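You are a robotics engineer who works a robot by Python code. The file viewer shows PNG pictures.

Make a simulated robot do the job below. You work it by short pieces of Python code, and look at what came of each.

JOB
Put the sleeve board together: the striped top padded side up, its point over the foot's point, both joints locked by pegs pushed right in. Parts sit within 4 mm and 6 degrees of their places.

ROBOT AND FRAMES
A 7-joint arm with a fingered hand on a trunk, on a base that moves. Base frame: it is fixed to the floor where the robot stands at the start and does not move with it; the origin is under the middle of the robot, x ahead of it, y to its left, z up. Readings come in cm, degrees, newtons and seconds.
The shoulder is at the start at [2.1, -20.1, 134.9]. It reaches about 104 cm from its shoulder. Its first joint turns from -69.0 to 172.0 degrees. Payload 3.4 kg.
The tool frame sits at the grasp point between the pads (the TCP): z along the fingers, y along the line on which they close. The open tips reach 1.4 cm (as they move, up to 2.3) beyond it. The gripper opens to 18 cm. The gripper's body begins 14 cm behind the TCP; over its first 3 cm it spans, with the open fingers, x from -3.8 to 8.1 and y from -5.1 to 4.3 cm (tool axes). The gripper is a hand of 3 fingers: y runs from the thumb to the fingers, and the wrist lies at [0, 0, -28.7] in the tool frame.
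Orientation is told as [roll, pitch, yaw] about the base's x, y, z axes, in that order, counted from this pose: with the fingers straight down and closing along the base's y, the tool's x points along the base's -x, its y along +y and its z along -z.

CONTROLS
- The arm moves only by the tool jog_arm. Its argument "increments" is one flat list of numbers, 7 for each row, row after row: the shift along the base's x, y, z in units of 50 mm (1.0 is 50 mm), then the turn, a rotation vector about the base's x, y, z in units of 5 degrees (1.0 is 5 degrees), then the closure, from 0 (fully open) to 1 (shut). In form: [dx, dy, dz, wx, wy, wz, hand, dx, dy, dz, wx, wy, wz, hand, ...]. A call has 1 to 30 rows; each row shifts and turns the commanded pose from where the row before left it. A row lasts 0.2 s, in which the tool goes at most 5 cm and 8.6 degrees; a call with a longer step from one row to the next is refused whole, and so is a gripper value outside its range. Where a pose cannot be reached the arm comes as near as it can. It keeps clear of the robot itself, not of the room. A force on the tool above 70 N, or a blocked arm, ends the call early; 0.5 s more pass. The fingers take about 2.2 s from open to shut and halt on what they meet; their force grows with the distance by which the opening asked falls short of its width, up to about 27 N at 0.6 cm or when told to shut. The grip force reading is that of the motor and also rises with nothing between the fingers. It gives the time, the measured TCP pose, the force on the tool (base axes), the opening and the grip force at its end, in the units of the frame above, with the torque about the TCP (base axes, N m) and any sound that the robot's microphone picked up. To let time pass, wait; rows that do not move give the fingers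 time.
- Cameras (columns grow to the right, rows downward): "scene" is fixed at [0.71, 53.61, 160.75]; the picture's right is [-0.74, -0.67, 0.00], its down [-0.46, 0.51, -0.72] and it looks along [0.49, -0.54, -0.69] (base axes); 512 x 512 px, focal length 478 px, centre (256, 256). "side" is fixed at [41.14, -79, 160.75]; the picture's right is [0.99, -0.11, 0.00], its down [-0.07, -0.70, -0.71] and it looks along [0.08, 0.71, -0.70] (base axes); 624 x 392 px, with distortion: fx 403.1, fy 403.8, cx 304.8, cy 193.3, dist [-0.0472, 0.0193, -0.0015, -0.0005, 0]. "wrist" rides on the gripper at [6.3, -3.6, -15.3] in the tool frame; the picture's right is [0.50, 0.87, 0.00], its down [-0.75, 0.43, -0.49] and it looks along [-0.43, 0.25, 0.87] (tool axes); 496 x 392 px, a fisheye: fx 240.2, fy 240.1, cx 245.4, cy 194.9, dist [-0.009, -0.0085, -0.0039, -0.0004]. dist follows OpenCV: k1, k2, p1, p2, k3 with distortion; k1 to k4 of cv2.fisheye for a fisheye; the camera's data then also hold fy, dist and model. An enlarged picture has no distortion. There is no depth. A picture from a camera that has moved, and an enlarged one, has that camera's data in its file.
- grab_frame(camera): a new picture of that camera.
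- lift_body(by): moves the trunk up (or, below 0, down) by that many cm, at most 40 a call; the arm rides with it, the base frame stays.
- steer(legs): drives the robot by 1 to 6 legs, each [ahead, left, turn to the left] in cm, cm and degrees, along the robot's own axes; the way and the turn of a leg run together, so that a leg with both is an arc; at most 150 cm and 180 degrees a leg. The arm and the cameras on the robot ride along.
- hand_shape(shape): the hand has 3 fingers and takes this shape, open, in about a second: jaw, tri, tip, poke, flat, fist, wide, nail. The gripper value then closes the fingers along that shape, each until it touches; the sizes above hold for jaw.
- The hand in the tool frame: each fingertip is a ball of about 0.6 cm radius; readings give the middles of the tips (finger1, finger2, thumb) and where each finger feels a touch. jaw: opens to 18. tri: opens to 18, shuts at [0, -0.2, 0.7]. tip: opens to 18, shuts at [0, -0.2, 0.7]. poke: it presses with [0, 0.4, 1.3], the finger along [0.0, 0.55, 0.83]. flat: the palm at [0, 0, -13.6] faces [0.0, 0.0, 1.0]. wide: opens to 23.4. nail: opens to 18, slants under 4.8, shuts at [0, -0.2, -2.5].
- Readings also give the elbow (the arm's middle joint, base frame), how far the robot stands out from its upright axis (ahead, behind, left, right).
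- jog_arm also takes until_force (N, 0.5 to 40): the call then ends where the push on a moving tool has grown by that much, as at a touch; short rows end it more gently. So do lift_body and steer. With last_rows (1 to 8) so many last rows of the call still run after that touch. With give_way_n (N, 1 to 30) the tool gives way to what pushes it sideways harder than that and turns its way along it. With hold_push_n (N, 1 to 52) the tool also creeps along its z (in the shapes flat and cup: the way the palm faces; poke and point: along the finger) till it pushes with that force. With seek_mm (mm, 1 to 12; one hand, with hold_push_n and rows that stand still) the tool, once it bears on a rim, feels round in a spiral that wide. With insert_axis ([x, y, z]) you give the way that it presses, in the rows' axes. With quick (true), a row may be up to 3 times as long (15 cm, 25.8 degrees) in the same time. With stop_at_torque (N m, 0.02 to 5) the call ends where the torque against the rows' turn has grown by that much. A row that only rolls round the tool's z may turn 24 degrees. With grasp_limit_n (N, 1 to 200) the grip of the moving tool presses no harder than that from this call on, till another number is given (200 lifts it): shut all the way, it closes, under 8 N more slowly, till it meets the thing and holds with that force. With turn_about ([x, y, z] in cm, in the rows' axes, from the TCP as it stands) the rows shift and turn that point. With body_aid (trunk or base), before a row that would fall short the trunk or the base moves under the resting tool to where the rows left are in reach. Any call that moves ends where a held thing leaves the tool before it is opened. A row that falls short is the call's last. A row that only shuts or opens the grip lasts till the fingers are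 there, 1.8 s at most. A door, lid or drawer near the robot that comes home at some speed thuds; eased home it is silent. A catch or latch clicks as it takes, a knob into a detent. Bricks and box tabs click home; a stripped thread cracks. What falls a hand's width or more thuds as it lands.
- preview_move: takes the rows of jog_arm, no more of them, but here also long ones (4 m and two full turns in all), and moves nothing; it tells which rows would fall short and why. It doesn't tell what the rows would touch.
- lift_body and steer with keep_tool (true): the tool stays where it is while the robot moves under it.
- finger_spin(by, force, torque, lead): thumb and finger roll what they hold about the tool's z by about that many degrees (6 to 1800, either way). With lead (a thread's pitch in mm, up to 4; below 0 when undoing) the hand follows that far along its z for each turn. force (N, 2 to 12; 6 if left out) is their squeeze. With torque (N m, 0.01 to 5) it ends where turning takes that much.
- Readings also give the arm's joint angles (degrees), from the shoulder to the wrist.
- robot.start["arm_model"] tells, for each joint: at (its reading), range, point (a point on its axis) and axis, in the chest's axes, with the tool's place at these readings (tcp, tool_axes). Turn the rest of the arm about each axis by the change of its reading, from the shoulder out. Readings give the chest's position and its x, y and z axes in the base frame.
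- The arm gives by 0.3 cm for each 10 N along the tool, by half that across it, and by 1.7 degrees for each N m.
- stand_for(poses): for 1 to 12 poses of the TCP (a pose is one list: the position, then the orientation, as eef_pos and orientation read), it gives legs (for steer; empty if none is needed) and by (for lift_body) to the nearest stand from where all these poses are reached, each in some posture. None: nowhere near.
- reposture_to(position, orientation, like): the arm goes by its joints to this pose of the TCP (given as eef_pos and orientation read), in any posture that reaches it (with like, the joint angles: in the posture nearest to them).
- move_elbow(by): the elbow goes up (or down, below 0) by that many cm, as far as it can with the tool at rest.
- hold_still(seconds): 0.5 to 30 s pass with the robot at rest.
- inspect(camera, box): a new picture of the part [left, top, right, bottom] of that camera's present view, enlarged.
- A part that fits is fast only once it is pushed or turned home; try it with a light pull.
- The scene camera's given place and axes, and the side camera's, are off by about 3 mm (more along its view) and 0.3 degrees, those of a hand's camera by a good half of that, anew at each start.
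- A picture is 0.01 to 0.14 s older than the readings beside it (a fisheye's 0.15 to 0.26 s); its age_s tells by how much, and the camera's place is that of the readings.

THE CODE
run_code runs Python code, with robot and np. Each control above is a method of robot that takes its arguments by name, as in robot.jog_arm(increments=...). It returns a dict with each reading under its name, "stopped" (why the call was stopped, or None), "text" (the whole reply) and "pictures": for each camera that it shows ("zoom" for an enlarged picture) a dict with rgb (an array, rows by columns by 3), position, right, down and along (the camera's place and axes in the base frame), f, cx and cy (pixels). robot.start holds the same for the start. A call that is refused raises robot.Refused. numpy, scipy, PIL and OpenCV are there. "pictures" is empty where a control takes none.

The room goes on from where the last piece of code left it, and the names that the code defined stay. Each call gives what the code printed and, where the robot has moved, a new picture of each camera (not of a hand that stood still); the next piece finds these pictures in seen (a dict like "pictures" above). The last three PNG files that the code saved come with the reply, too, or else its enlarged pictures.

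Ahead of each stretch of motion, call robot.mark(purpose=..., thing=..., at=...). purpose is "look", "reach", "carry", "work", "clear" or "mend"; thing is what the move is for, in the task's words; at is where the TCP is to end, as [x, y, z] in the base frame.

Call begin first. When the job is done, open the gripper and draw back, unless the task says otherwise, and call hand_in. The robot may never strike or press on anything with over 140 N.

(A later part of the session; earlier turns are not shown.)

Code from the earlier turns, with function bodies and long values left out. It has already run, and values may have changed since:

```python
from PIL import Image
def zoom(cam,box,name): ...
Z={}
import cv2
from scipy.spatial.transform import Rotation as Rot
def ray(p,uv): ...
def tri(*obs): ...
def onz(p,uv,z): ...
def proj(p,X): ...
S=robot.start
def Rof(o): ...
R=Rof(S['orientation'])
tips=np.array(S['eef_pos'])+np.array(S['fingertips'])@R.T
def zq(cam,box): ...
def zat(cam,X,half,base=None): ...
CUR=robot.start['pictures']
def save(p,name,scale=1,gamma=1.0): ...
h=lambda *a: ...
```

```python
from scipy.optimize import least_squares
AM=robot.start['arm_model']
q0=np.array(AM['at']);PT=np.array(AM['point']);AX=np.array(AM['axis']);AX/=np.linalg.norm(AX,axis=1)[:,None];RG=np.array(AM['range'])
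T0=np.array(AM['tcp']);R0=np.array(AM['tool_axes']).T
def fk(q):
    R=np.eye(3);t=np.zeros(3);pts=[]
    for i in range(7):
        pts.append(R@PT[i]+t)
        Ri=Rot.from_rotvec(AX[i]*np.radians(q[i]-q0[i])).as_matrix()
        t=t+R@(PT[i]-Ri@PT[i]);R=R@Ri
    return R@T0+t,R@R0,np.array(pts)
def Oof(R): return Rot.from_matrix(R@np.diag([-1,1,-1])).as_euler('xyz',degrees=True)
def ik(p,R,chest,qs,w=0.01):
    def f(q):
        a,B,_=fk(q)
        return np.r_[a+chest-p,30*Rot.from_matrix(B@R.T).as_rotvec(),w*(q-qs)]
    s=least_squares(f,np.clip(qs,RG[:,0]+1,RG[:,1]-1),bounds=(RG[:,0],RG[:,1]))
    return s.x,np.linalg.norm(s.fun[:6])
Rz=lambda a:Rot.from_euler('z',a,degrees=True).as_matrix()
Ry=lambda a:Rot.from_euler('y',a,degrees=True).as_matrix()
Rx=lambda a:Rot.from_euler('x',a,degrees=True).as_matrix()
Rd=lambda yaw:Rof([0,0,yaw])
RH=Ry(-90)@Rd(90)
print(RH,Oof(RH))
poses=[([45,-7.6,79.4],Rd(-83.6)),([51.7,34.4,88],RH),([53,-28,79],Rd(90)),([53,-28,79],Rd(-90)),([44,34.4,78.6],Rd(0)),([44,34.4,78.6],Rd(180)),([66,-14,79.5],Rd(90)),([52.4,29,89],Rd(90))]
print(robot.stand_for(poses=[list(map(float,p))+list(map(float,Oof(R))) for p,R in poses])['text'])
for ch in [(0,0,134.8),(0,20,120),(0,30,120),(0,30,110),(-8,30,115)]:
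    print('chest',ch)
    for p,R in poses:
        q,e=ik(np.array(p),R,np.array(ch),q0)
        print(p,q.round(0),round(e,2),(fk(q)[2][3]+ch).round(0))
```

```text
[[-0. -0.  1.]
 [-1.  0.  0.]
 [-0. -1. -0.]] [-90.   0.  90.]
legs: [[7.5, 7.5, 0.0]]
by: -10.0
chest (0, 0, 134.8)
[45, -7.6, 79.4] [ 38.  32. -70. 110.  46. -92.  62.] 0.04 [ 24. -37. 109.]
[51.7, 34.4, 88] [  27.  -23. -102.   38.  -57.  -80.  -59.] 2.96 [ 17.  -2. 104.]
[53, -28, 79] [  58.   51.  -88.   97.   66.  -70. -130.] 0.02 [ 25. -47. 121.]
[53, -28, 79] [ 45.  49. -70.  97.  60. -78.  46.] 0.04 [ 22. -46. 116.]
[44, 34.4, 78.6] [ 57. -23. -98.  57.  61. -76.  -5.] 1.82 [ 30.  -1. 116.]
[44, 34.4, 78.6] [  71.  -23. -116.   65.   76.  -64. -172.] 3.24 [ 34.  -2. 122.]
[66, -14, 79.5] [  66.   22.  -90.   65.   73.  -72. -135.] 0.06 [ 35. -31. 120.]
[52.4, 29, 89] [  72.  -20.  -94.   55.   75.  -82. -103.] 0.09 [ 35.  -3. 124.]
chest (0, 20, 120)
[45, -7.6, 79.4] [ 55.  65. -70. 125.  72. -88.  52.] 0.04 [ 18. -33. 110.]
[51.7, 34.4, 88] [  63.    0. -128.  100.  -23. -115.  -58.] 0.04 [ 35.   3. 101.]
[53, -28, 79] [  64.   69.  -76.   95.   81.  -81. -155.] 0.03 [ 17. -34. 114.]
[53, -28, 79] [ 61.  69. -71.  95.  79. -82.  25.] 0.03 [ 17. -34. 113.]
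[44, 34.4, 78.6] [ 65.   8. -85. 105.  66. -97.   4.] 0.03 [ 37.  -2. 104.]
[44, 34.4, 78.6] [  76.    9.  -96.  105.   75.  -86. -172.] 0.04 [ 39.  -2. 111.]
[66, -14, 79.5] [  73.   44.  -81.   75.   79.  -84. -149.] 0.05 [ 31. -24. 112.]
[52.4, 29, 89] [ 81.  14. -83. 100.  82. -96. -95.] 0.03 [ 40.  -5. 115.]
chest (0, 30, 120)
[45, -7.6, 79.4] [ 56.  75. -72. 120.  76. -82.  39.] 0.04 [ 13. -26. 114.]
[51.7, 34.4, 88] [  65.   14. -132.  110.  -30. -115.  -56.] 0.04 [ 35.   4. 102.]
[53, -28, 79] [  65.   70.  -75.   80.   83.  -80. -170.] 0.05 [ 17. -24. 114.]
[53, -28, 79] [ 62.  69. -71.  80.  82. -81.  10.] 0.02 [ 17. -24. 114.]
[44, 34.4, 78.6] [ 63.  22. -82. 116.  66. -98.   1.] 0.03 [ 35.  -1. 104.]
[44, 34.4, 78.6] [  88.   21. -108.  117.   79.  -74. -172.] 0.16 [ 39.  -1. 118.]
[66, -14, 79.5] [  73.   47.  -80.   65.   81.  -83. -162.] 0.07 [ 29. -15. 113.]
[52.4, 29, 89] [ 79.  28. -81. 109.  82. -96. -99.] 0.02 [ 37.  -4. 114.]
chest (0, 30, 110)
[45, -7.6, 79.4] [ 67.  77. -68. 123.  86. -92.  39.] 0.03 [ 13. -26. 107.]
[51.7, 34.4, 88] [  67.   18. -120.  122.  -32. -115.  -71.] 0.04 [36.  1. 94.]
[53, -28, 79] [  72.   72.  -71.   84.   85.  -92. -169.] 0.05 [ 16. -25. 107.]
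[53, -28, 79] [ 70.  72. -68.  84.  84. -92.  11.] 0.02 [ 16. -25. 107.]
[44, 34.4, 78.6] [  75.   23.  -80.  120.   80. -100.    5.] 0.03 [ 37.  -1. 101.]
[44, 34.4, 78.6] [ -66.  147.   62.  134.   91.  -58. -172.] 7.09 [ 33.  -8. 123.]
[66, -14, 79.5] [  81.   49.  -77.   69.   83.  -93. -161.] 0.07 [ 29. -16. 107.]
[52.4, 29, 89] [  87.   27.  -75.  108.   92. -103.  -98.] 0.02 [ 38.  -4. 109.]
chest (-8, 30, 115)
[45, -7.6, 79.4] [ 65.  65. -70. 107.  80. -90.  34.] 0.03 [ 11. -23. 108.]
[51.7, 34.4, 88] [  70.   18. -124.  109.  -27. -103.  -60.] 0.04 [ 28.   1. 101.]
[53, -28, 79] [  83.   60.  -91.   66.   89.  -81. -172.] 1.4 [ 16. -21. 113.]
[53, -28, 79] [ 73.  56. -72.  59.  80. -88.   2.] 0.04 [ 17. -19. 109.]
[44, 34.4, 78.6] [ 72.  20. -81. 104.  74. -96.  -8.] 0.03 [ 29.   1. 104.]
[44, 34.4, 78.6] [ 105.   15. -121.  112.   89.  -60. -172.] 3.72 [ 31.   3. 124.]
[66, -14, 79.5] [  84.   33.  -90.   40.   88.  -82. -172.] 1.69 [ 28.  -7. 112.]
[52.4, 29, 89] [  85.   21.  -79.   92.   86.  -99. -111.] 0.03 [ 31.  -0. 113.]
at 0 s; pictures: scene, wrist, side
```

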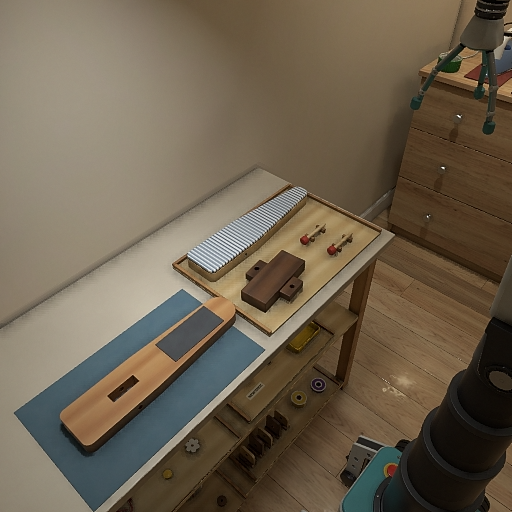

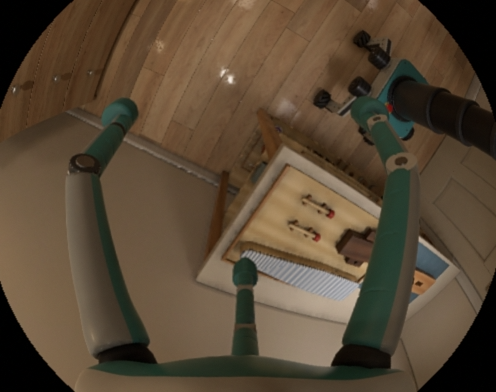

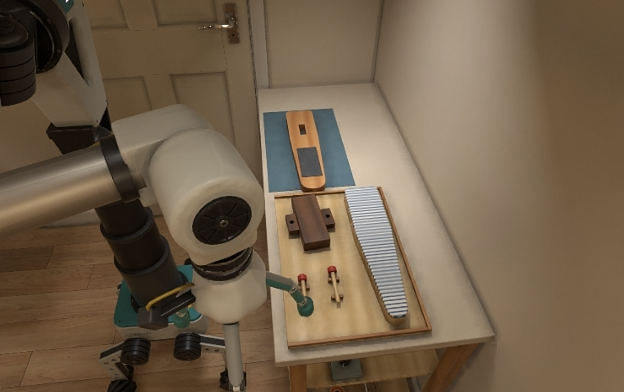

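```python
for ch in [(-6,25,117),(-5,28,115),(-8,25,112)]:
    ch=np.array(ch);print('chest',ch)
    q,e=ik(np.array([45,-7.6,79.4]),Rd(-83.6),ch,q0)
    for s in np.linspace(0,1,21):
        R=Rz(-173.6*(1-s))@Ry(-90*s)@Rd(90)
        p=np.array([45,-7.6,92])*(1-s)+s*np.array([51.7,34.4,92])
        q,e=ik(p,R,ch,q)
        if round(s*20)%4==0: print(round(s,2),q.round(0),round(e,2),(fk(q)[2][3]+ch).round(0),(fk(q)[2][5]+ch).round(0))
    for p,R in [([53,-28,79],Rd(-90)),([66,-14,79.5],Rd(-90)),([44,34.4,78.6],Rd(0)),([52.4,29,89],Rd(-90))]:
        q,e=ik(np.array(p),R,ch,q0);print(p,q.round(0),round(e,2))
Z['w1']=zat('wrist',[50,-15,79],42); save(Z['w1'],'w1',2,0.75)
Z['w2']=zat('wrist',[52.4,34.4,79],42); save(Z['w2'],'w2',2,0.75)
Z['a7']=zat('side',[66,-8,80],52); save(Z['a7'],'a7',2,0.75)
Z['a8']=zat('side',[66,-30,80],52)
Z['a9']=zat('scene',[65,-5,80],43)
Z['a10']=zat('scene',[66,-30,80],43)
Z['a11']=zat('scene',[52,43,79],43)
Z['a12']=zat('scene',[52,18,79],43)
Z['a13']=zat('side',[52,15,79],52)
```

```text
chest [ -6  25 117]
0.0 [  73.   64.  -64.  115.   88. -103.   43.] 0.01 [ 15. -28. 113.] [ 45.  -8. 121.]
0.2 [  85.   43.  -79.  102.   94. -115.   19.] 0.01 [ 26. -18. 115.] [ 53.   7. 119.]
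0.4 [  98.   21. -103.   96.   95. -115.   -2.] 0.0 [ 33.  -5. 122.] [ 52.  26. 115.]
0.6 [ 101.    4. -116.  103.   82. -115.  -15.] 0.0 [ 34.   6. 123.] [ 41.  39. 109.]
0.8 [ 104.   -8. -131.  114.   58. -112.  -20.] 0.0 [ 33.  14. 124.] [ 28.  42. 101.]
1.0 [  96.   -7. -147.  115.   10. -113.  -28.] 0.02 [ 34.  12. 118.] [23. 34. 92.]
[53, -28, 79] [ 68.  60. -71.  75.  80. -87.  13.] 0.02
[66, -14, 79.5] [ 77.  33. -76.  47.  78. -87.  13.] 0.06
[44, 34.4, 78.6] [ 70.  14. -82. 102.  71. -96.  -4.] 0.03
[52.4, 29, 89] [  79.   16.  -75.   92.   80. -102.   74.] 0.04
chest [ -5  28 115]
0.0 [  75.   68.  -63.  115.   90. -104.   40.] 0.01 [ 14. -26. 112.] [ 45.  -8. 121.]
0.2 [  88.   47.  -81.  104.   96. -115.   17.] 0.01 [ 25. -17. 115.] [ 53.   7. 119.]
0.4 [ 101.   26. -104.  101.   97. -115.   -3.] 0.0 [ 32.  -5. 121.] [ 52.  26. 115.]
0.6 [ 105.    8. -116.  109.   84. -115.  -15.] 0.0 [ 34.   6. 124.] [ 41.  39. 109.]
0.8 [ 107.   -4. -131.  121.   58. -113.  -18.] 0.0 [ 34.  14. 124.] [ 28.  42. 101.]
1.0 [  98.   -2. -147.  121.    7. -115.  -29.] 0.11 [ 35.  12. 118.] [23. 34. 92.]
[53, -28, 79] [ 69.  63. -70.  73.  81. -88.   9.] 0.02
[66, -14, 79.5] [ 78.  36. -76.  49.  78. -89.  12.] 0.06
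[44, 34.4, 78.6] [ 71.  18. -81. 108.  74. -97.  -3.] 0.03
[52.4, 29, 89] [  82.   21.  -75.   97.   84. -102.   74.] 0.04
chest [ -8  25 112]
0.0 [  80.   61.  -64.  110.   91. -107.   42.] 0.01 [ 15. -26. 110.] [ 45.  -8. 121.]
0.2 [  94.   41.  -84.   96.   99. -115.   16.] 0.01 [ 25. -17. 115.] [ 53.   7. 119.]
0.4 [ 104.   19. -105.   91.   99. -115.   -7.] 0.0 [ 30.  -4. 121.] [ 52.  26. 115.]
0.6 [ 107.    4. -115.  100.   85. -115.  -21.] 0.0 [ 31.   6. 122.] [ 41.  39. 109.]
0.8 [ 110.   -6. -129.  114.   60. -110.  -25.] 0.0 [ 30.  12. 123.] [ 28.  42. 101.]
1.0 [ 106.   -8. -147.  118.   16. -108.  -25.] 0.01 [ 31.  13. 120.] [23. 34. 92.]
[53, -28, 79] [ 74.  58. -71.  71.  80. -92.  11.] 0.03
[66, -14, 79.5] [ 83.  27. -78.  36.  80. -90.   8.] 0.13
[44, 34.4, 78.6] [ 76.  13. -81. 100.  77. -98.  -5.] 0.03
[52.4, 29, 89] [  86.   14.  -76.   86.   85. -102.   71.] 0.04
at 0 s; pictures: w1.png, w2.png, a7.png
```

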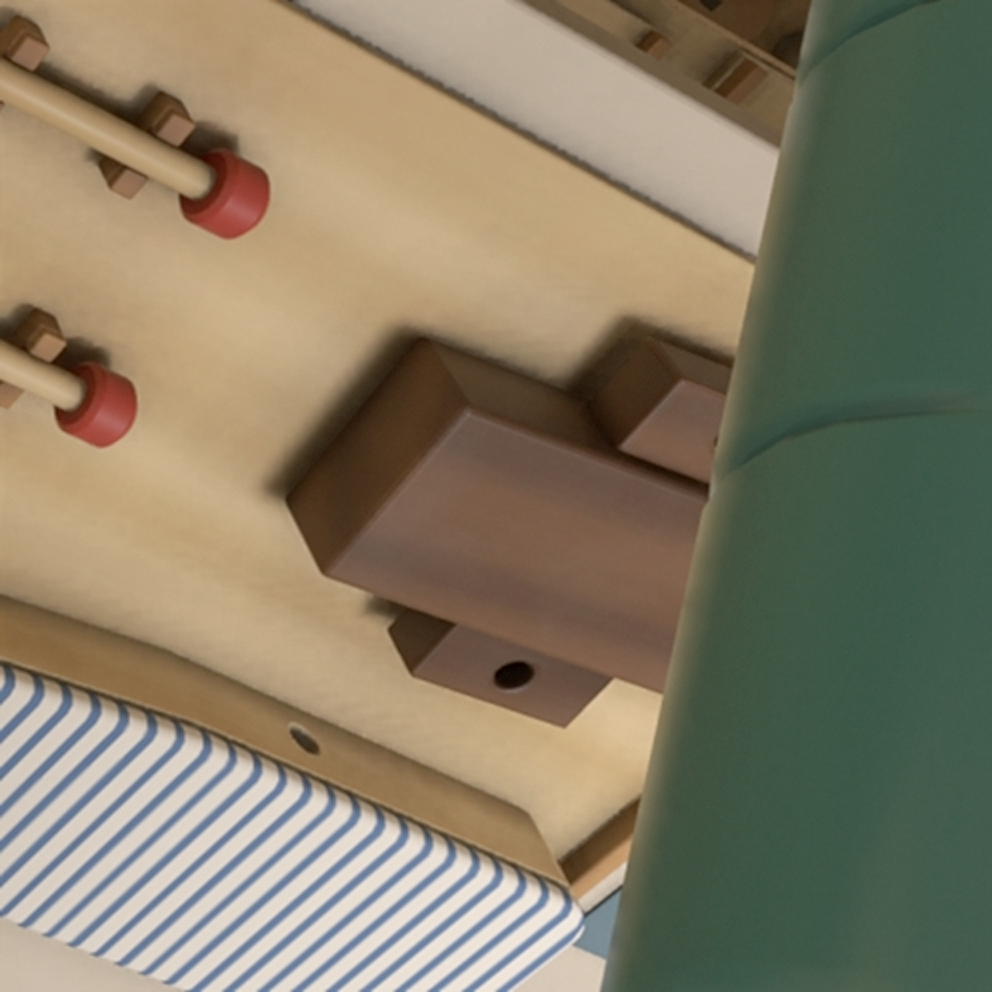

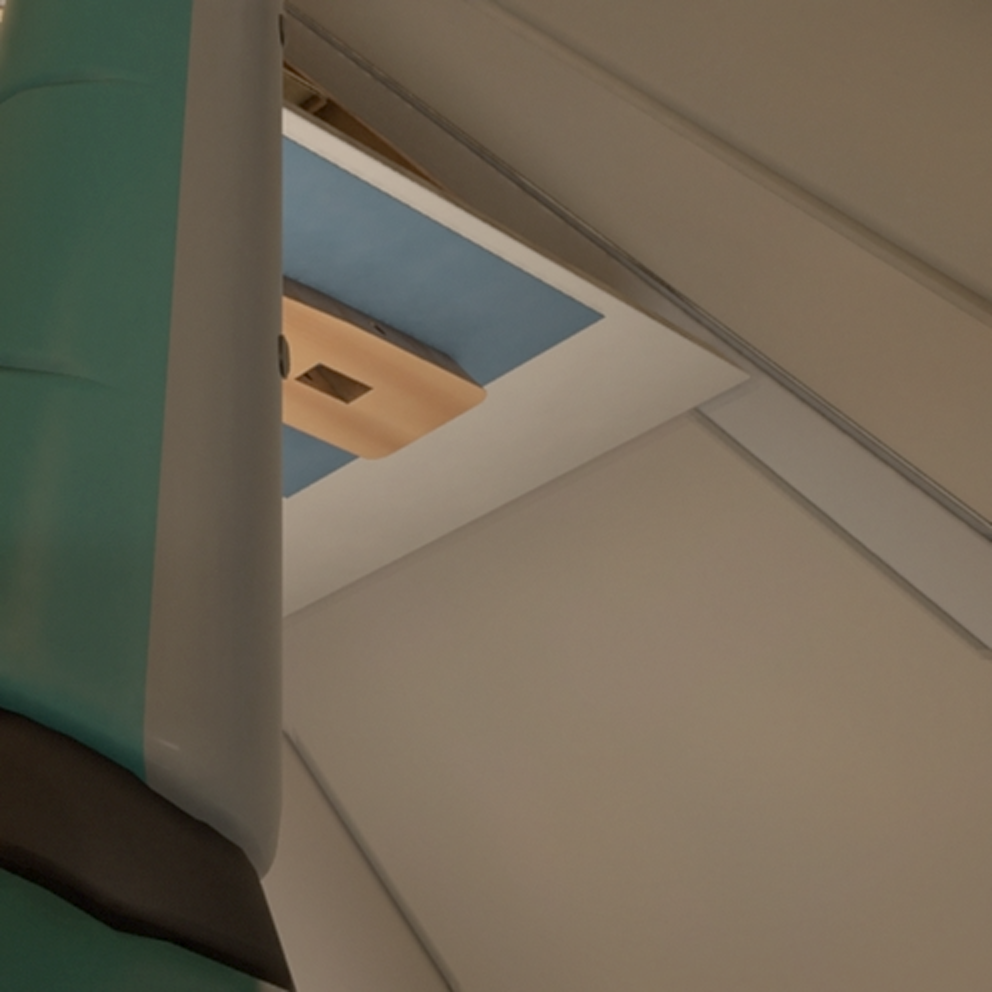

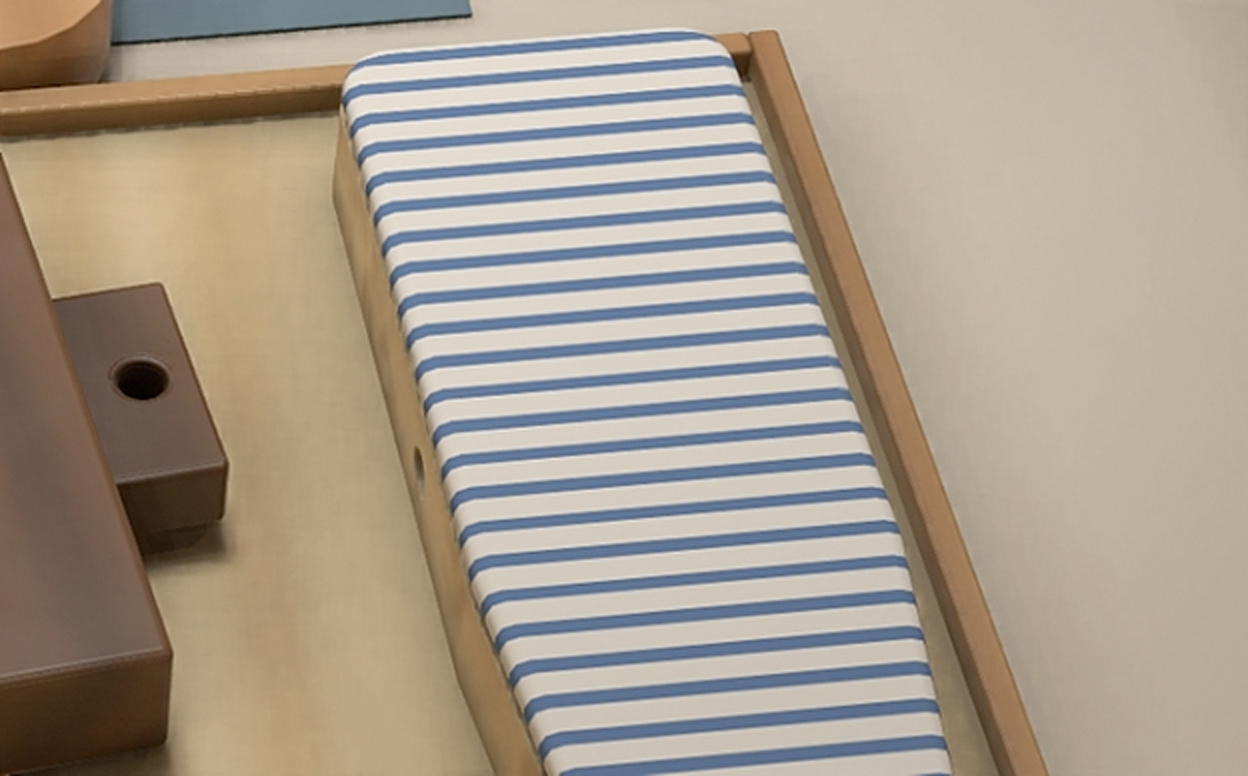

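```python
def ikm(p,R,chest,qs):
    mid=RG.mean(1);half=(RG[:,1]-RG[:,0])/2
    def f(q):
        a,B,_=fk(q)
        return np.r_[a+chest-p,30*Rot.from_matrix(B@R.T).as_rotvec(),0.6*((q-mid)/half)**3]
    s=least_squares(f,np.clip(qs,RG[:,0]+1,RG[:,1]-1),bounds=(RG[:,0],RG[:,1]),max_nfev=40)
    return s.x,np.linalg.norm(s.fun[:6])
keys=[([45,-7.6,79.4],Rd(-83.6),q0),([48,13,90],Rz(-87)@Ry(-45)@Rd(90),q0),([51.7,34.4,88],RH,np.array([60,18,-110,109,-35,-103,-60.])),([53,-27,79],Rd(-90),q0),([66,-15,79.5],Rd(-90),q0),([44,34.4,78.6],Rd(0),q0),([52.4,29,92],Rd(-90),q0)]
out=[]
import time;t=time.time()
for x in [-10,-5,0]:
  for y in [20,28,36]:
    for z in [116,124,132]:
        ms=[]
        for p,R,qs in keys:
            q,e=ikm(np.array(p),R,np.array([x,y,z]),qs)
            ms.append(min(np.min(q-RG[:,0]),np.min(RG[:,1]-q)) if e<0.2 else -1)
        out.append((min(ms),x,y,z,np.round(ms)))
for o in sorted(out,key=lambda a:-a[0])[:10]: print(o)
print(time.time()-t)
```

```text
(np.float64(17.760670928476543), 0, 28, 124, array([25., 18., 37., 39., 36., 32., 34.]))
(np.float64(17.407628549213584), 0, 28, 116, array([21., 17., 36., 33., 32., 27., 32.]))
(np.float64(17.151029468181378), 0, 28, 132, array([32., 17., 36., 45., 41., 36., 36.]))
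(np.float64(16.896968142836954), 0, 36, 116, array([27., 17., 28., 32., 31., 20., 31.]))
(np.float64(16.844323034408774), 0, 36, 124, array([31., 17., 40., 39., 36., 25., 31.]))
(np.float64(16.608835749476953), 0, 36, 132, array([38., 17., 47., 44., 24., 32., 34.]))
(np.float64(16.43825726741187), -5, 28, 124, array([34., 16., 36., 38., 33., 36., 34.]))
(np.float64(15.888796786905374), -5, 28, 116, array([30., 16., 36., 32., 30., 36., 31.]))
(np.float64(15.573416729247825), 0, 20, 124, array([21., 16., 26., 39., 36., 31., 34.]))
(np.float64(15.090247118310444), 0, 20, 132, array([28., 15., 26., 44., 41., 30., 35.]))
12.83236575126648
at 0 s; pictures: none, as the robot has not moved
```

```python
def show(r):
    print(r['text'])
robot.mark(purpose='reach',thing='post (upright between foot and top)',at=[45,-7.6,79.4])
r=robot.steer(legs=[[-3,29,0]]);show(r)
r=robot.lift_body(by=-10);show(r)
r=robot.hand_shape(shape='wide');show(r)
LAST=r
```

```text
clock: 2.2
eef_pos: [32.8, -26.51, 108.64]
orientation: [0.4, 0.2, 0.0]
ft_force: [0.6, -0.7, 0.3]
torque: [0.01, -0.04, 0.0]
finger_gap: 18.01
finger_force: 0.0
shape: jaw
fingertips: [[8.32, 4.81, 0.76], [-8.32, 4.72, 0.74], [0.01, -9.62, 0.69]]
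joint angles: [68.1, 100.0, -65.8, 120.7, 94.5, -90.3, -68.5]
elbow: [-3.95, -29.17, 137.59]
trunk travel left (down, up): [-45.4, 8.8]
robot x, y, heading: [-3.11, 28.64, -0.2]
stands out: [45.0, 26.3, 25.5, 66.4]
chest position: [-2.82, 28.02, 134.81]
chest axes: [[1.0, 0.0, -0.0054], [0.0001, 1.0, 0.0067], [0.0054, -0.0067, 1.0]]
clock: 4.0
eef_pos: [32.79, -26.09, 98.9]
orientation: [0.1, 0.1, 0.2]
ft_force: [-0.1, 1.5, 0.0]
torque: [0.0, -0.03, 0.01]
finger_gap: 18.01
finger_force: 0.0
shape: jaw
fingertips: [[8.32, 4.81, 0.76], [-8.32, 4.72, 0.74], [0.01, -9.62, 0.69]]
joint angles: [43.5, 105.4, -44.8, 122.4, 98.4, -82.4, -68.9]
elbow: [-3.64, -29.15, 132.47]
trunk travel left (down, up): [-35.4, 18.8]
robot x, y, heading: [-3.11, 28.67, -0.2]
stands out: [45.0, 26.3, 25.4, 66.0]
chest position: [-1.92, 28.03, 124.88]
chest axes: [[0.9994, 0.0002, -0.0342], [0.0, 1.0, 0.0063], [0.0342, -0.0063, 0.9994]]
clock: 4.9
eef_pos: [32.76, -26.11, 98.84]
orientation: [0.1, 0.2, 0.1]
ft_force: [-0.2, 0.1, 0.0]
torque: [-0.02, 0.02, 0.01]
finger_gap: 23.37
finger_force: 0.0
shape: wide
fingertips: [[10.81, 6.16, -1.04], [-10.85, 6.26, -1.01], [0.01, -12.58, -0.91]]
joint angles: [43.5, 105.4, -44.8, 122.4, 98.4, -82.4, -68.8]
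elbow: [-3.64, -29.15, 132.47]
trunk travel left (down, up): [-35.4, 18.8]
robot x, y, heading: [-3.11, 28.67, -0.2]
stands out: [47.5, 26.3, 25.4, 68.3]
chest position: [-1.91, 28.03, 124.88]
chest axes: [[0.9994, 0.0001, -0.0344], [0.0001, 1.0, 0.0063], [0.0344, -0.0063, 0.9994]]
at 5 s; pictures: scene, wrist, side
```

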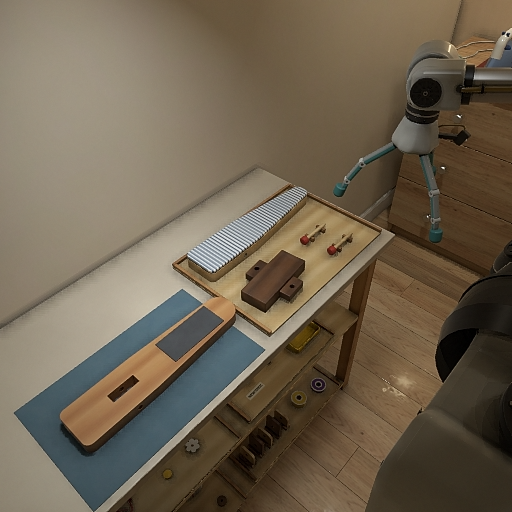

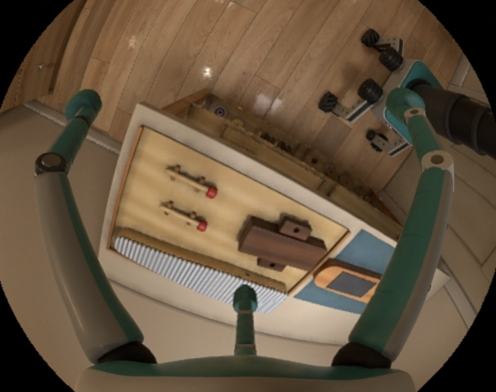

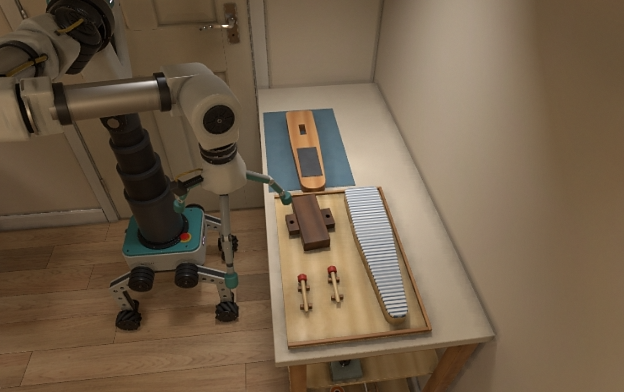

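```python
CUR=dict(seen)
ST1=LAST
Z['w3']=zat('wrist',[50,-7,79],55); save(Z['w3'],'w3',2,0.75)
Z['w4']=zat('wrist',[50,-27,79],45); save(Z['w4'],'w4',2,0.75)
Z['b5']=zat('side',[51,-27,78.5],52); save(Z['b5'],'b5',2,0.75)
print({a:b for a,b in Z['w3'].items() if a!='rgb'})
```

```text
{'position': array([ 26.6 , -29.76, 114.18]), 'right': array([-0.5 ,  0.87,  0.01]), 'down': array([0.76, 0.43, 0.49]), 'along': array([ 0.42,  0.25, -0.87]), 'f': 947.9, 'cx': 67.1, 'cy': 12.0, 'age_s': 0.212}
at 5 s; pictures: w3.png, w4.png, b5.png
```

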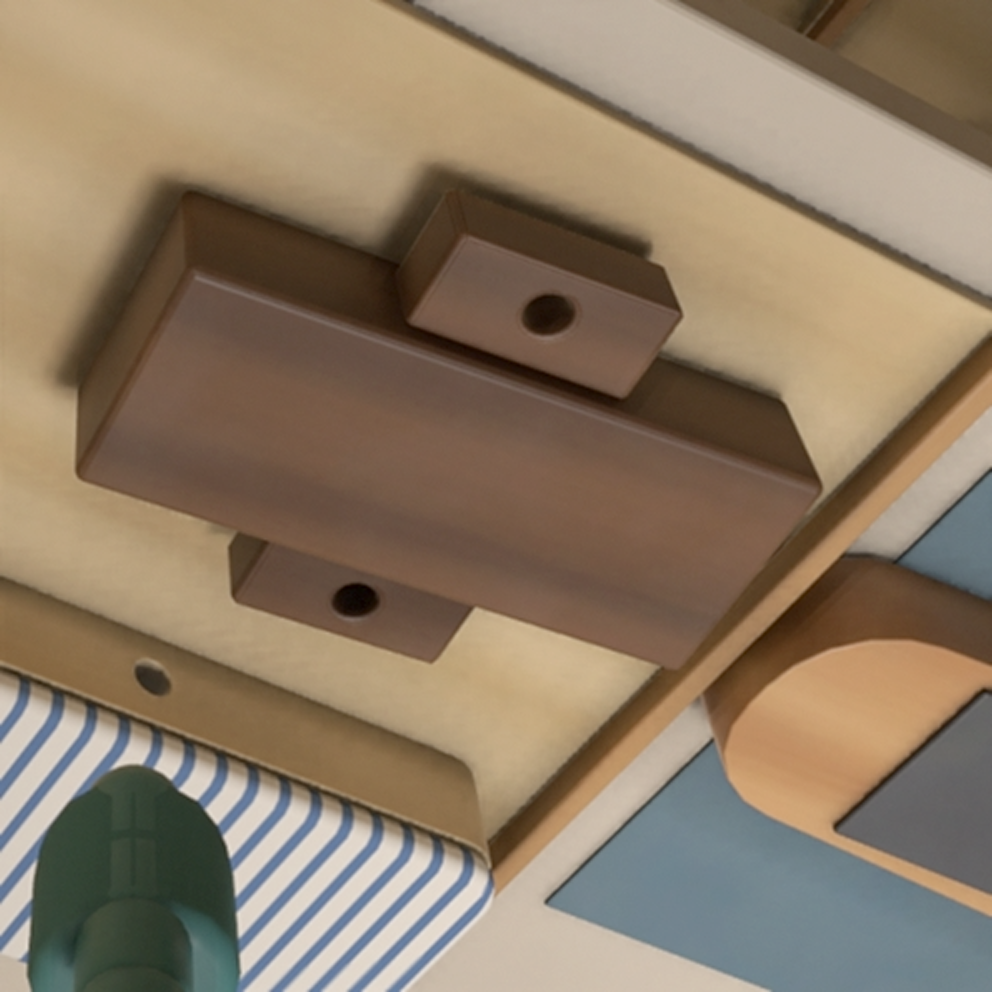

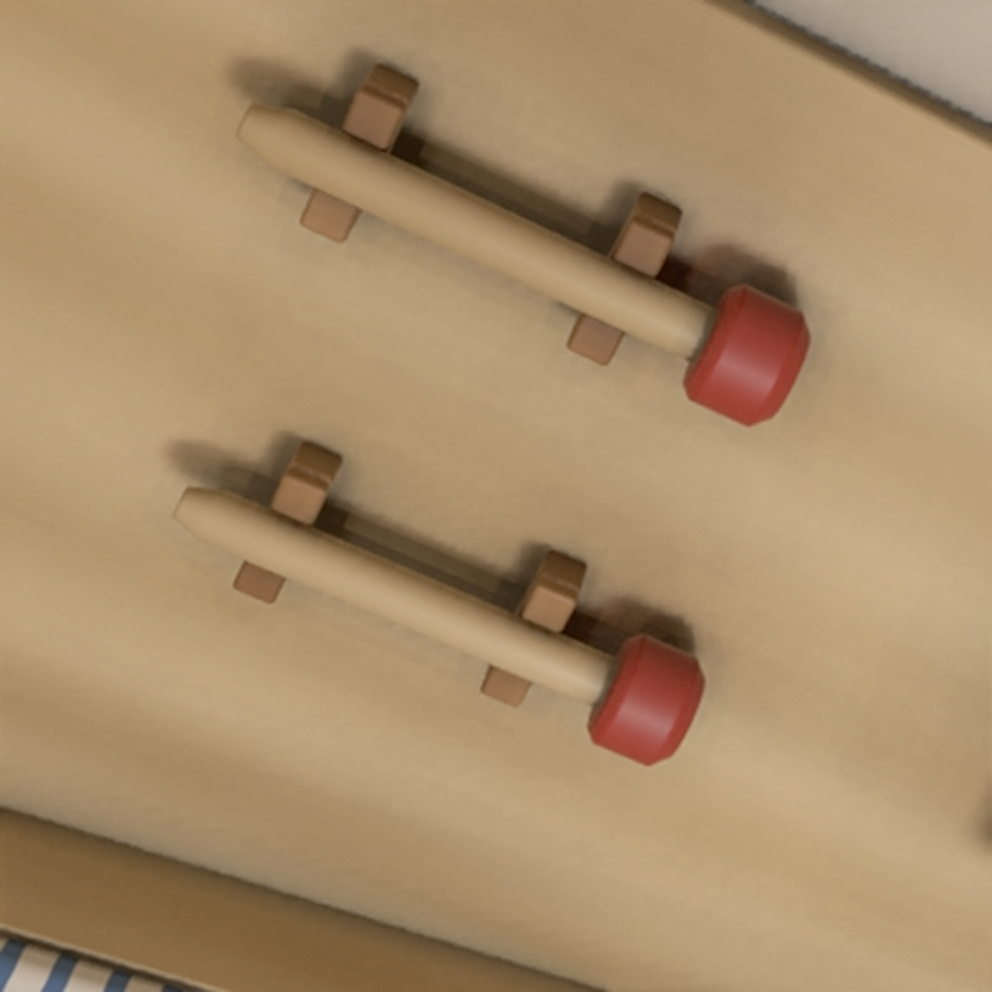

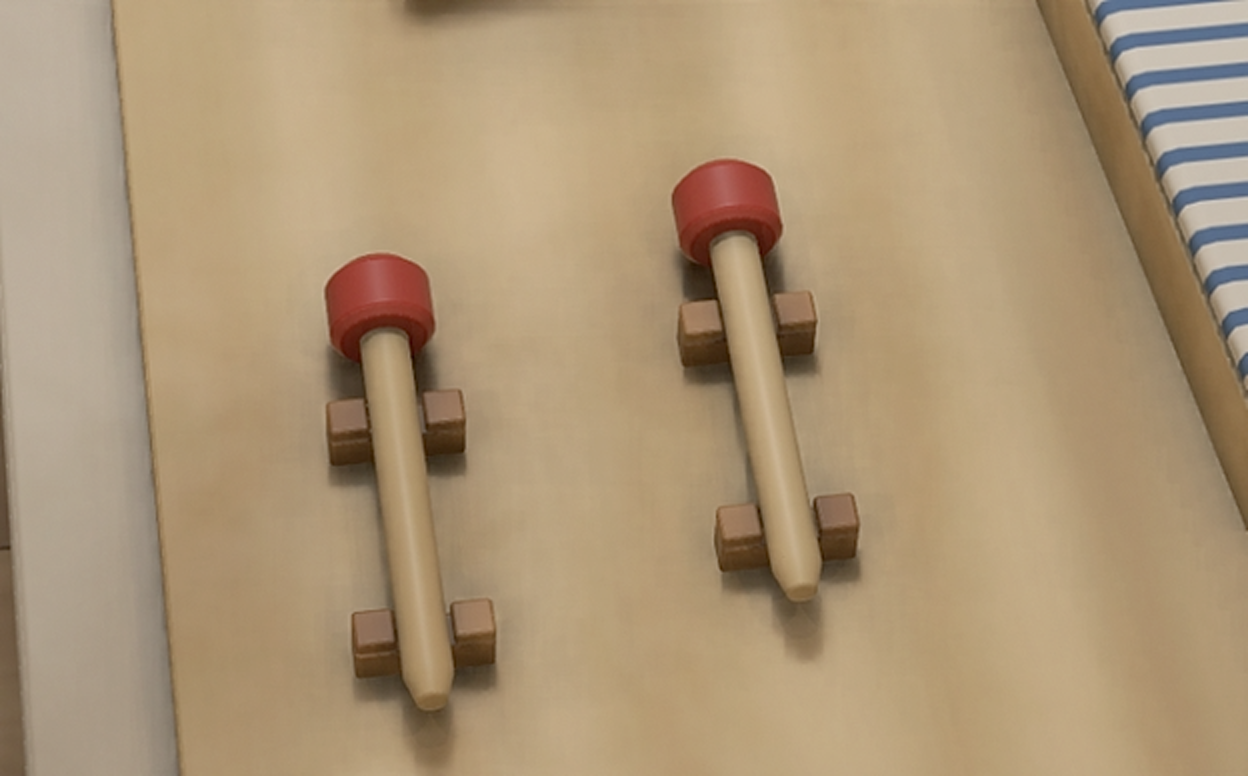

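```python
OBS=[]  # (point, picture key, uv)
CAM={}
for k in Z: CAM[k]='wrist' if (k[0]=='w' or k=='h3') else ('scene' if abs(Z[k]['position'][0]-0.71)<0.01 else 'side')
def ob(n,k,u,v,s=2): OBS.append((n,k,(u/s,v/s)))
for n,a,b,c in [('cAt-',(373,120),(372,627),(863,533)),('cAt+',(329,217),(474,616),(787,492)),('cAh-',(643,248),(347,415),(738,643)),('cAh+',(593,340),(444,407),(661,600)),
 ('cBt-',(300,499),(738,521),(544,417)),('cBt+',(258,582),(836,511),(471,379)),('cBh-',(549,607),(700,316),(414,523)),('cBh+',(505,686),(794,307),(341,483))]:
    ob(n,'w4',*a);ob(n,'b5',*b);ob(n,'a4',*c)
ob('cAh-','w1',175,127);ob('cAh+','w1',127,183);ob('cAt-','w1',30,52);ob('cBh-','w1',46,346)
ob('ph-','w3',549,314);ob('ph-','a2',432,444);ob('ph-','s1',343,313,1)
ob('ph+','w3',355,600);ob('ph+','a2',856,373);ob('ph+','a1',653,76);ob('ph+','w1',514,675)
ob('th','w3',153,679);ob('th','w1',304,739);ob('th','a2',1132,466);ob('th','s1',105,154,1)
ob('mat1','w3',546,903);ob('mat1','s3',339,23,1);ob('mat1','a2',1181,17)
ob('mat2','w2',605,317);ob('mat2','a3',158,175)
for n,a,b,c in [('m-y+x',(295,381),(677,433),(570,270)),('m-y-x',(321,364),(605,439),(649,344)),('m+y-x',(373,387),(581,317),(341,602)),('m+y+x',(348,404),(651,311),(263,524))]:
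    ob(n,'w2',*a);ob(n,'a3',*b);ob(n,'a6',*c)
def corr(p,x):
    # x: 3 shifts (cm) and 3 turns (deg) in camera axes
    C=np.array([p['right'],p['down'],p['along']]).T
    U,_,Vt=np.linalg.svd(C);C=U@Vt
    C2=C@Rot.from_rotvec(np.radians(x[3:])).as_matrix()
    q=dict(p);q['position']=p['position']+C@x[:3];q['right'],q['down'],q['along']=C2.T
    return q
CX={c:np.zeros(6) for c in ['scene','side','wrist']}
SHOT={}
def shotkey(k): return tuple(np.round(Z[k]['position'],2))
def P(k):
    p=corr(Z[k],CX[CAM[k]])
    if CAM[k]=='wrist' and shotkey(k) in SHOT: p=corr(p,SHOT[shotkey(k)])
    return p
PTS={}
def bundle(verbose=True):
    names=sorted({o[0] for o in OBS});shots=sorted({shotkey(o[1]) for o in OBS if CAM[o[1]]=='wrist'})
    X0=[tri(*[(P(k),uv) for n2,k,uv in OBS if n2==n])[0] for n in names]
    ns=len(shots)
    sig=np.r_[[.25,.25,.45,.25,.25,.25]*2,[.14,.14,.25,.14,.14,.14],[.03,.03,.03,.06,.06,.06]*ns]
    nc=len(sig)
    keys=sorted({o[1] for o in OBS})
    idx={k:([names.index(o[0]) for o in OBS if o[1]==k],np.array([o[2] for o in OBS if o[1]==k])) for k in keys}
    def f(x):
        for i,c in enumerate(['scene','side','wrist']): CX[c]=x[6*i:6*i+6].copy()
        for i,s in enumerate(shots): SHOT[s]=x[18+6*i:24+6*i].copy()
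        X=x[nc:].reshape(-1,3)
        res=[((proj(P(k),X[idx[k][0]])-idx[k][1])/0.8).ravel() for k in keys]
        return np.r_[np.concatenate(res),x[:nc]/sig]
    s=least_squares(f,np.r_[np.zeros(nc),np.ravel(X0)],loss='soft_l1',f_scale=2)
    f(s.x)
    for n,X in zip(names,s.x[nc:].reshape(-1,3)): PTS[n]=X
    cov=np.linalg.inv(s.jac.T@s.jac);sd=np.sqrt(np.diag(cov))[nc:].reshape(-1,3)
    if verbose:
        print('rms',np.sqrt(np.mean(s.fun[:-nc]**2))*0.8);print(CX);print(list(SHOT.values()))
        for n,d in zip(names,sd): print(n,PTS[n],d)
        for n,k,uv in OBS:
            e=proj(P(k),PTS[n])[0]-uv
            if np.linalg.norm(e)>1.6: print('  off',n,k,e)
bundle()
```

```text
rms 0.2936386814805826
{'scene': array([ 0.04,  0.17, -0.05, -0.04, -0.3 , -0.15]), 'side': array([ 0.12,  0.22, -0.18, -0.1 ,  0.03, -0.16]), 'wrist': array([ 0.03,  0.05, -0.16,  0.05,  0.02,  0.17])}
[array([-0.01,  0.  ,  0.  ,  0.02, -0.02,  0.  ]), array([ 0.01, -0.  , -0.  , -0.01,  0.02,  0.03])]
cAh+ [ 47.67 -27.11  77.7 ] [0.19 0.17 0.24]
cAh- [ 45.66 -27.1   77.69] [0.18 0.17 0.24]
cAt+ [ 47.72 -31.89  77.69] [0.19 0.17 0.25]
cAt- [ 45.71 -31.9   77.68] [0.18 0.17 0.24]
cBh+ [ 55.17 -25.5   77.7 ] [0.19 0.17 0.25]
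cBh- [ 53.17 -25.52  77.68] [0.19 0.17 0.25]
cBt+ [ 55.22 -30.32  77.69] [0.2  0.17 0.25]
cBt- [ 53.21 -30.32  77.68] [0.19 0.17 0.25]
m+y+x [53.64 37.88 78.72] [0.23 0.25 0.32]
m+y-x [51.59 37.84 78.69] [0.23 0.25 0.32]
m-y+x [53.74 31.74 78.82] [0.22 0.24 0.3 ]
m-y-x [51.67 31.71 78.79] [0.22 0.23 0.3 ]
mat1 [66.32  8.37 75.67] [0.23 0.21 0.29]
mat2 [39.37 51.1  75.75] [0.24 0.69 0.48]
ph+ [55.45 -6.32 79.09] [0.2  0.18 0.26]
ph- [45.47 -7.48 79.13] [0.18 0.17 0.24]
th [61.57 -8.76 77.91] [0.21 0.19 0.26]
at 5 s; pictures: none, as the robot has not moved
```

```python
from scipy.spatial.transform import Slerp
def pose(r=None):
    r=r or LAST
    return np.array(r['eef_pos'],float),Rof(r['orientation'])
def tipsw(r=None):
    r=r or LAST;p,R=pose(r);return p+np.array(r['fingertips'])@R.T
def rows_from(fn,vmax=3.0,wmax=6.5,ease=True,nmin=1):
    # fn(s)->(p,R,c); even pace with eased ends
    ss=np.linspace(0,1,201);Q=[fn(s) for s in ss]
    d=[max(np.linalg.norm(Q[i+1][0]-Q[i][0])/vmax,np.degrees(Rot.from_matrix(Q[i+1][1]@Q[i][1].T).magnitude())/wmax,1e-9) for i in range(200)]
    L=np.r_[0,np.cumsum(d)]
    n=max(nmin,int(np.ceil(L[-1]+(2 if ease and L[-1]>2 else 0))))
    w=np.ones(n)
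    if ease and n>=5: w[0]=w[-1]=0.33;w[1]=w[-2]=0.7
    t=np.r_[0,np.cumsum(w)]/w.sum()*L[-1]
    K=[fn(float(min(1,np.interp(a,L,ss)))) for a in t]
    rows=[]
    for a,b in zip(K[:-1],K[1:]):
        rows.append(np.r_[(b[0]-a[0])/5,np.degrees(Rot.from_matrix(b[1]@a[1].T).as_rotvec())/5,b[2]])
    return np.array(rows)
def bez(pts,s):
    pts=[np.array(p,float) for p in pts]
    while len(pts)>1: pts=[a*(1-s)+b*s for a,b in zip(pts[:-1],pts[1:])]
    return pts[0]
def slerp(Ra,Rb,s):
    s=min(1,max(0,s))
    return Rot.from_rotvec(s*Rot.from_matrix(Rb@Ra.T).as_rotvec()).as_matrix()@Ra
CL=0.0
def line(p1,R1=None,c=None,via=(),start=None,**k):
    p0,R0_=start or pose()
    R1=R0_ if R1 is None else R1
    c1=CL if c is None else c
    return rows_from(lambda s:(bez([p0,*via,p1],s),slerp(R0_,R1,s),CL+(c1-CL)*s),**k)
def jog(rows,quiet=False,**k):
    global LAST,CL,CUR
    rows=np.atleast_2d(rows)
    for i in range(0,len(rows),30):
        r=robot.jog_arm(increments=[float(round(x,5)) for x in rows[i:i+30].ravel()],**k)
        LAST=r;CL=float(rows[min(i+29,len(rows)-1),6])
        if r.get('pictures'): CUR.update(r['pictures'])
        if r['stopped']: break
    if not quiet:
        print('\n'.join(l for l in r['text'].split('\n') if not l.startswith(('chest','trunk','robot x','stands'))))
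    return r
def prev(rows):
    r=robot.preview_move(increments=[float(round(x,5)) for x in np.array(rows)[:30].ravel()]);print(r['text']);return r
pc=(PTS['ph+']+PTS['ph-'])/2;u=PTS['ph+']-PTS['ph-'];ya=np.degrees(np.arctan2(u[1],u[0]));u=np.array([np.cos(np.radians(ya)),np.sin(np.radians(ya)),0])
g=pc-5.17*u
print(pc,ya,g)
rows=line([g[0],g[1],86.5],Rd(ya-90),c=0.08,via=[[g[0]-2,g[1]-3,95]])
print(len(rows));prev(rows)
r=jog(rows);print(tipsw())
```

```text
[50.46 -6.9  79.11] 6.642613391650126 [45.33 -7.5  79.11]
15
every row is in reach
fingertips at the last pose, as now bent (base frame): [[50.1, 4.1, 87.7], [52.6, -17.4, 87.7], [32.8, -8.8, 87.6]]
clock: 9.2
eef_pos: [45.36, -7.38, 86.76]
orientation: [-0.2, 0.2, -83.3]
ft_force: [0.3, -0.5, -0.4]
torque: [0.0, 0.0, -0.01]
finger_gap: 21.38
finger_force: 0.2
shape: wide
fingertips: [[9.86, 5.77, -0.41], [-9.93, 5.72, -0.47], [-0.05, -11.32, -0.41]]
joint angles: [40.6, 64.8, -43.6, 119.7, 71.9, -97.9, 38.6]
elbow: [13.31, -25.19, 111.77]
joints allow a turn about the tool's z of: [140.0, -210.0]
[[ 49.94   3.08  87.18]
 [ 52.2  -16.58  87.18]
 [ 34.12  -8.75  87.21]]
at 9 s; pictures: scene, wrist, side
```

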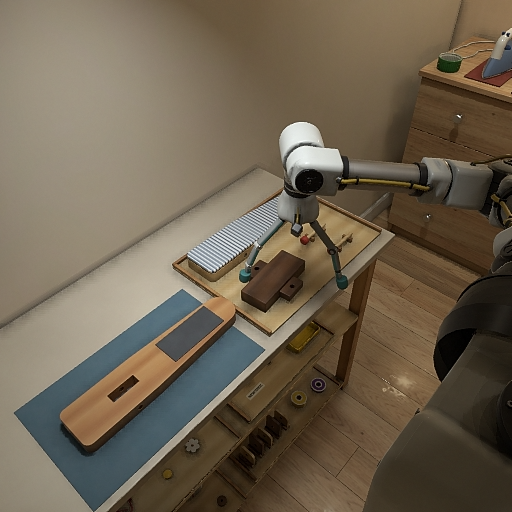

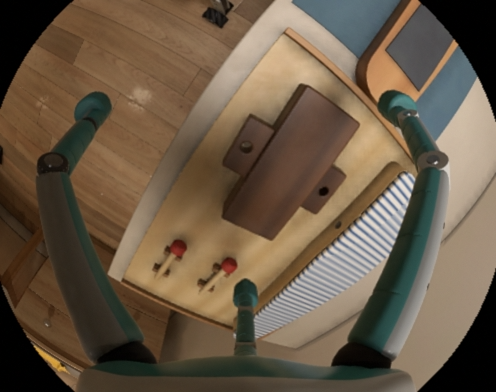

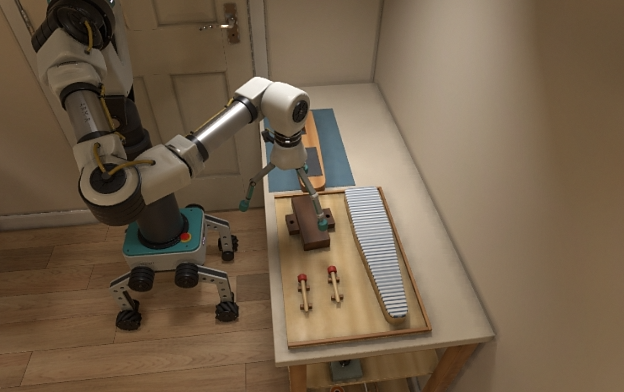

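```python
def snap(key,cam,X,half,scale=2,gamma=0.75,sv=True):
    Z[key]=zat(cam,X,half);CAM[key]=cam
    if sv: save(Z[key],key,scale,gamma)
    return Z[key]
snap('w5','wrist',[50.5,-6,79],85)
snap('w6','wrist',[50.5,-28,78],55)
snap('f1','scene',tipsw()[0]+[0,0,2],43)
```

```text
at 9 s; pictures: w5.png, w6.png, f1.png
```

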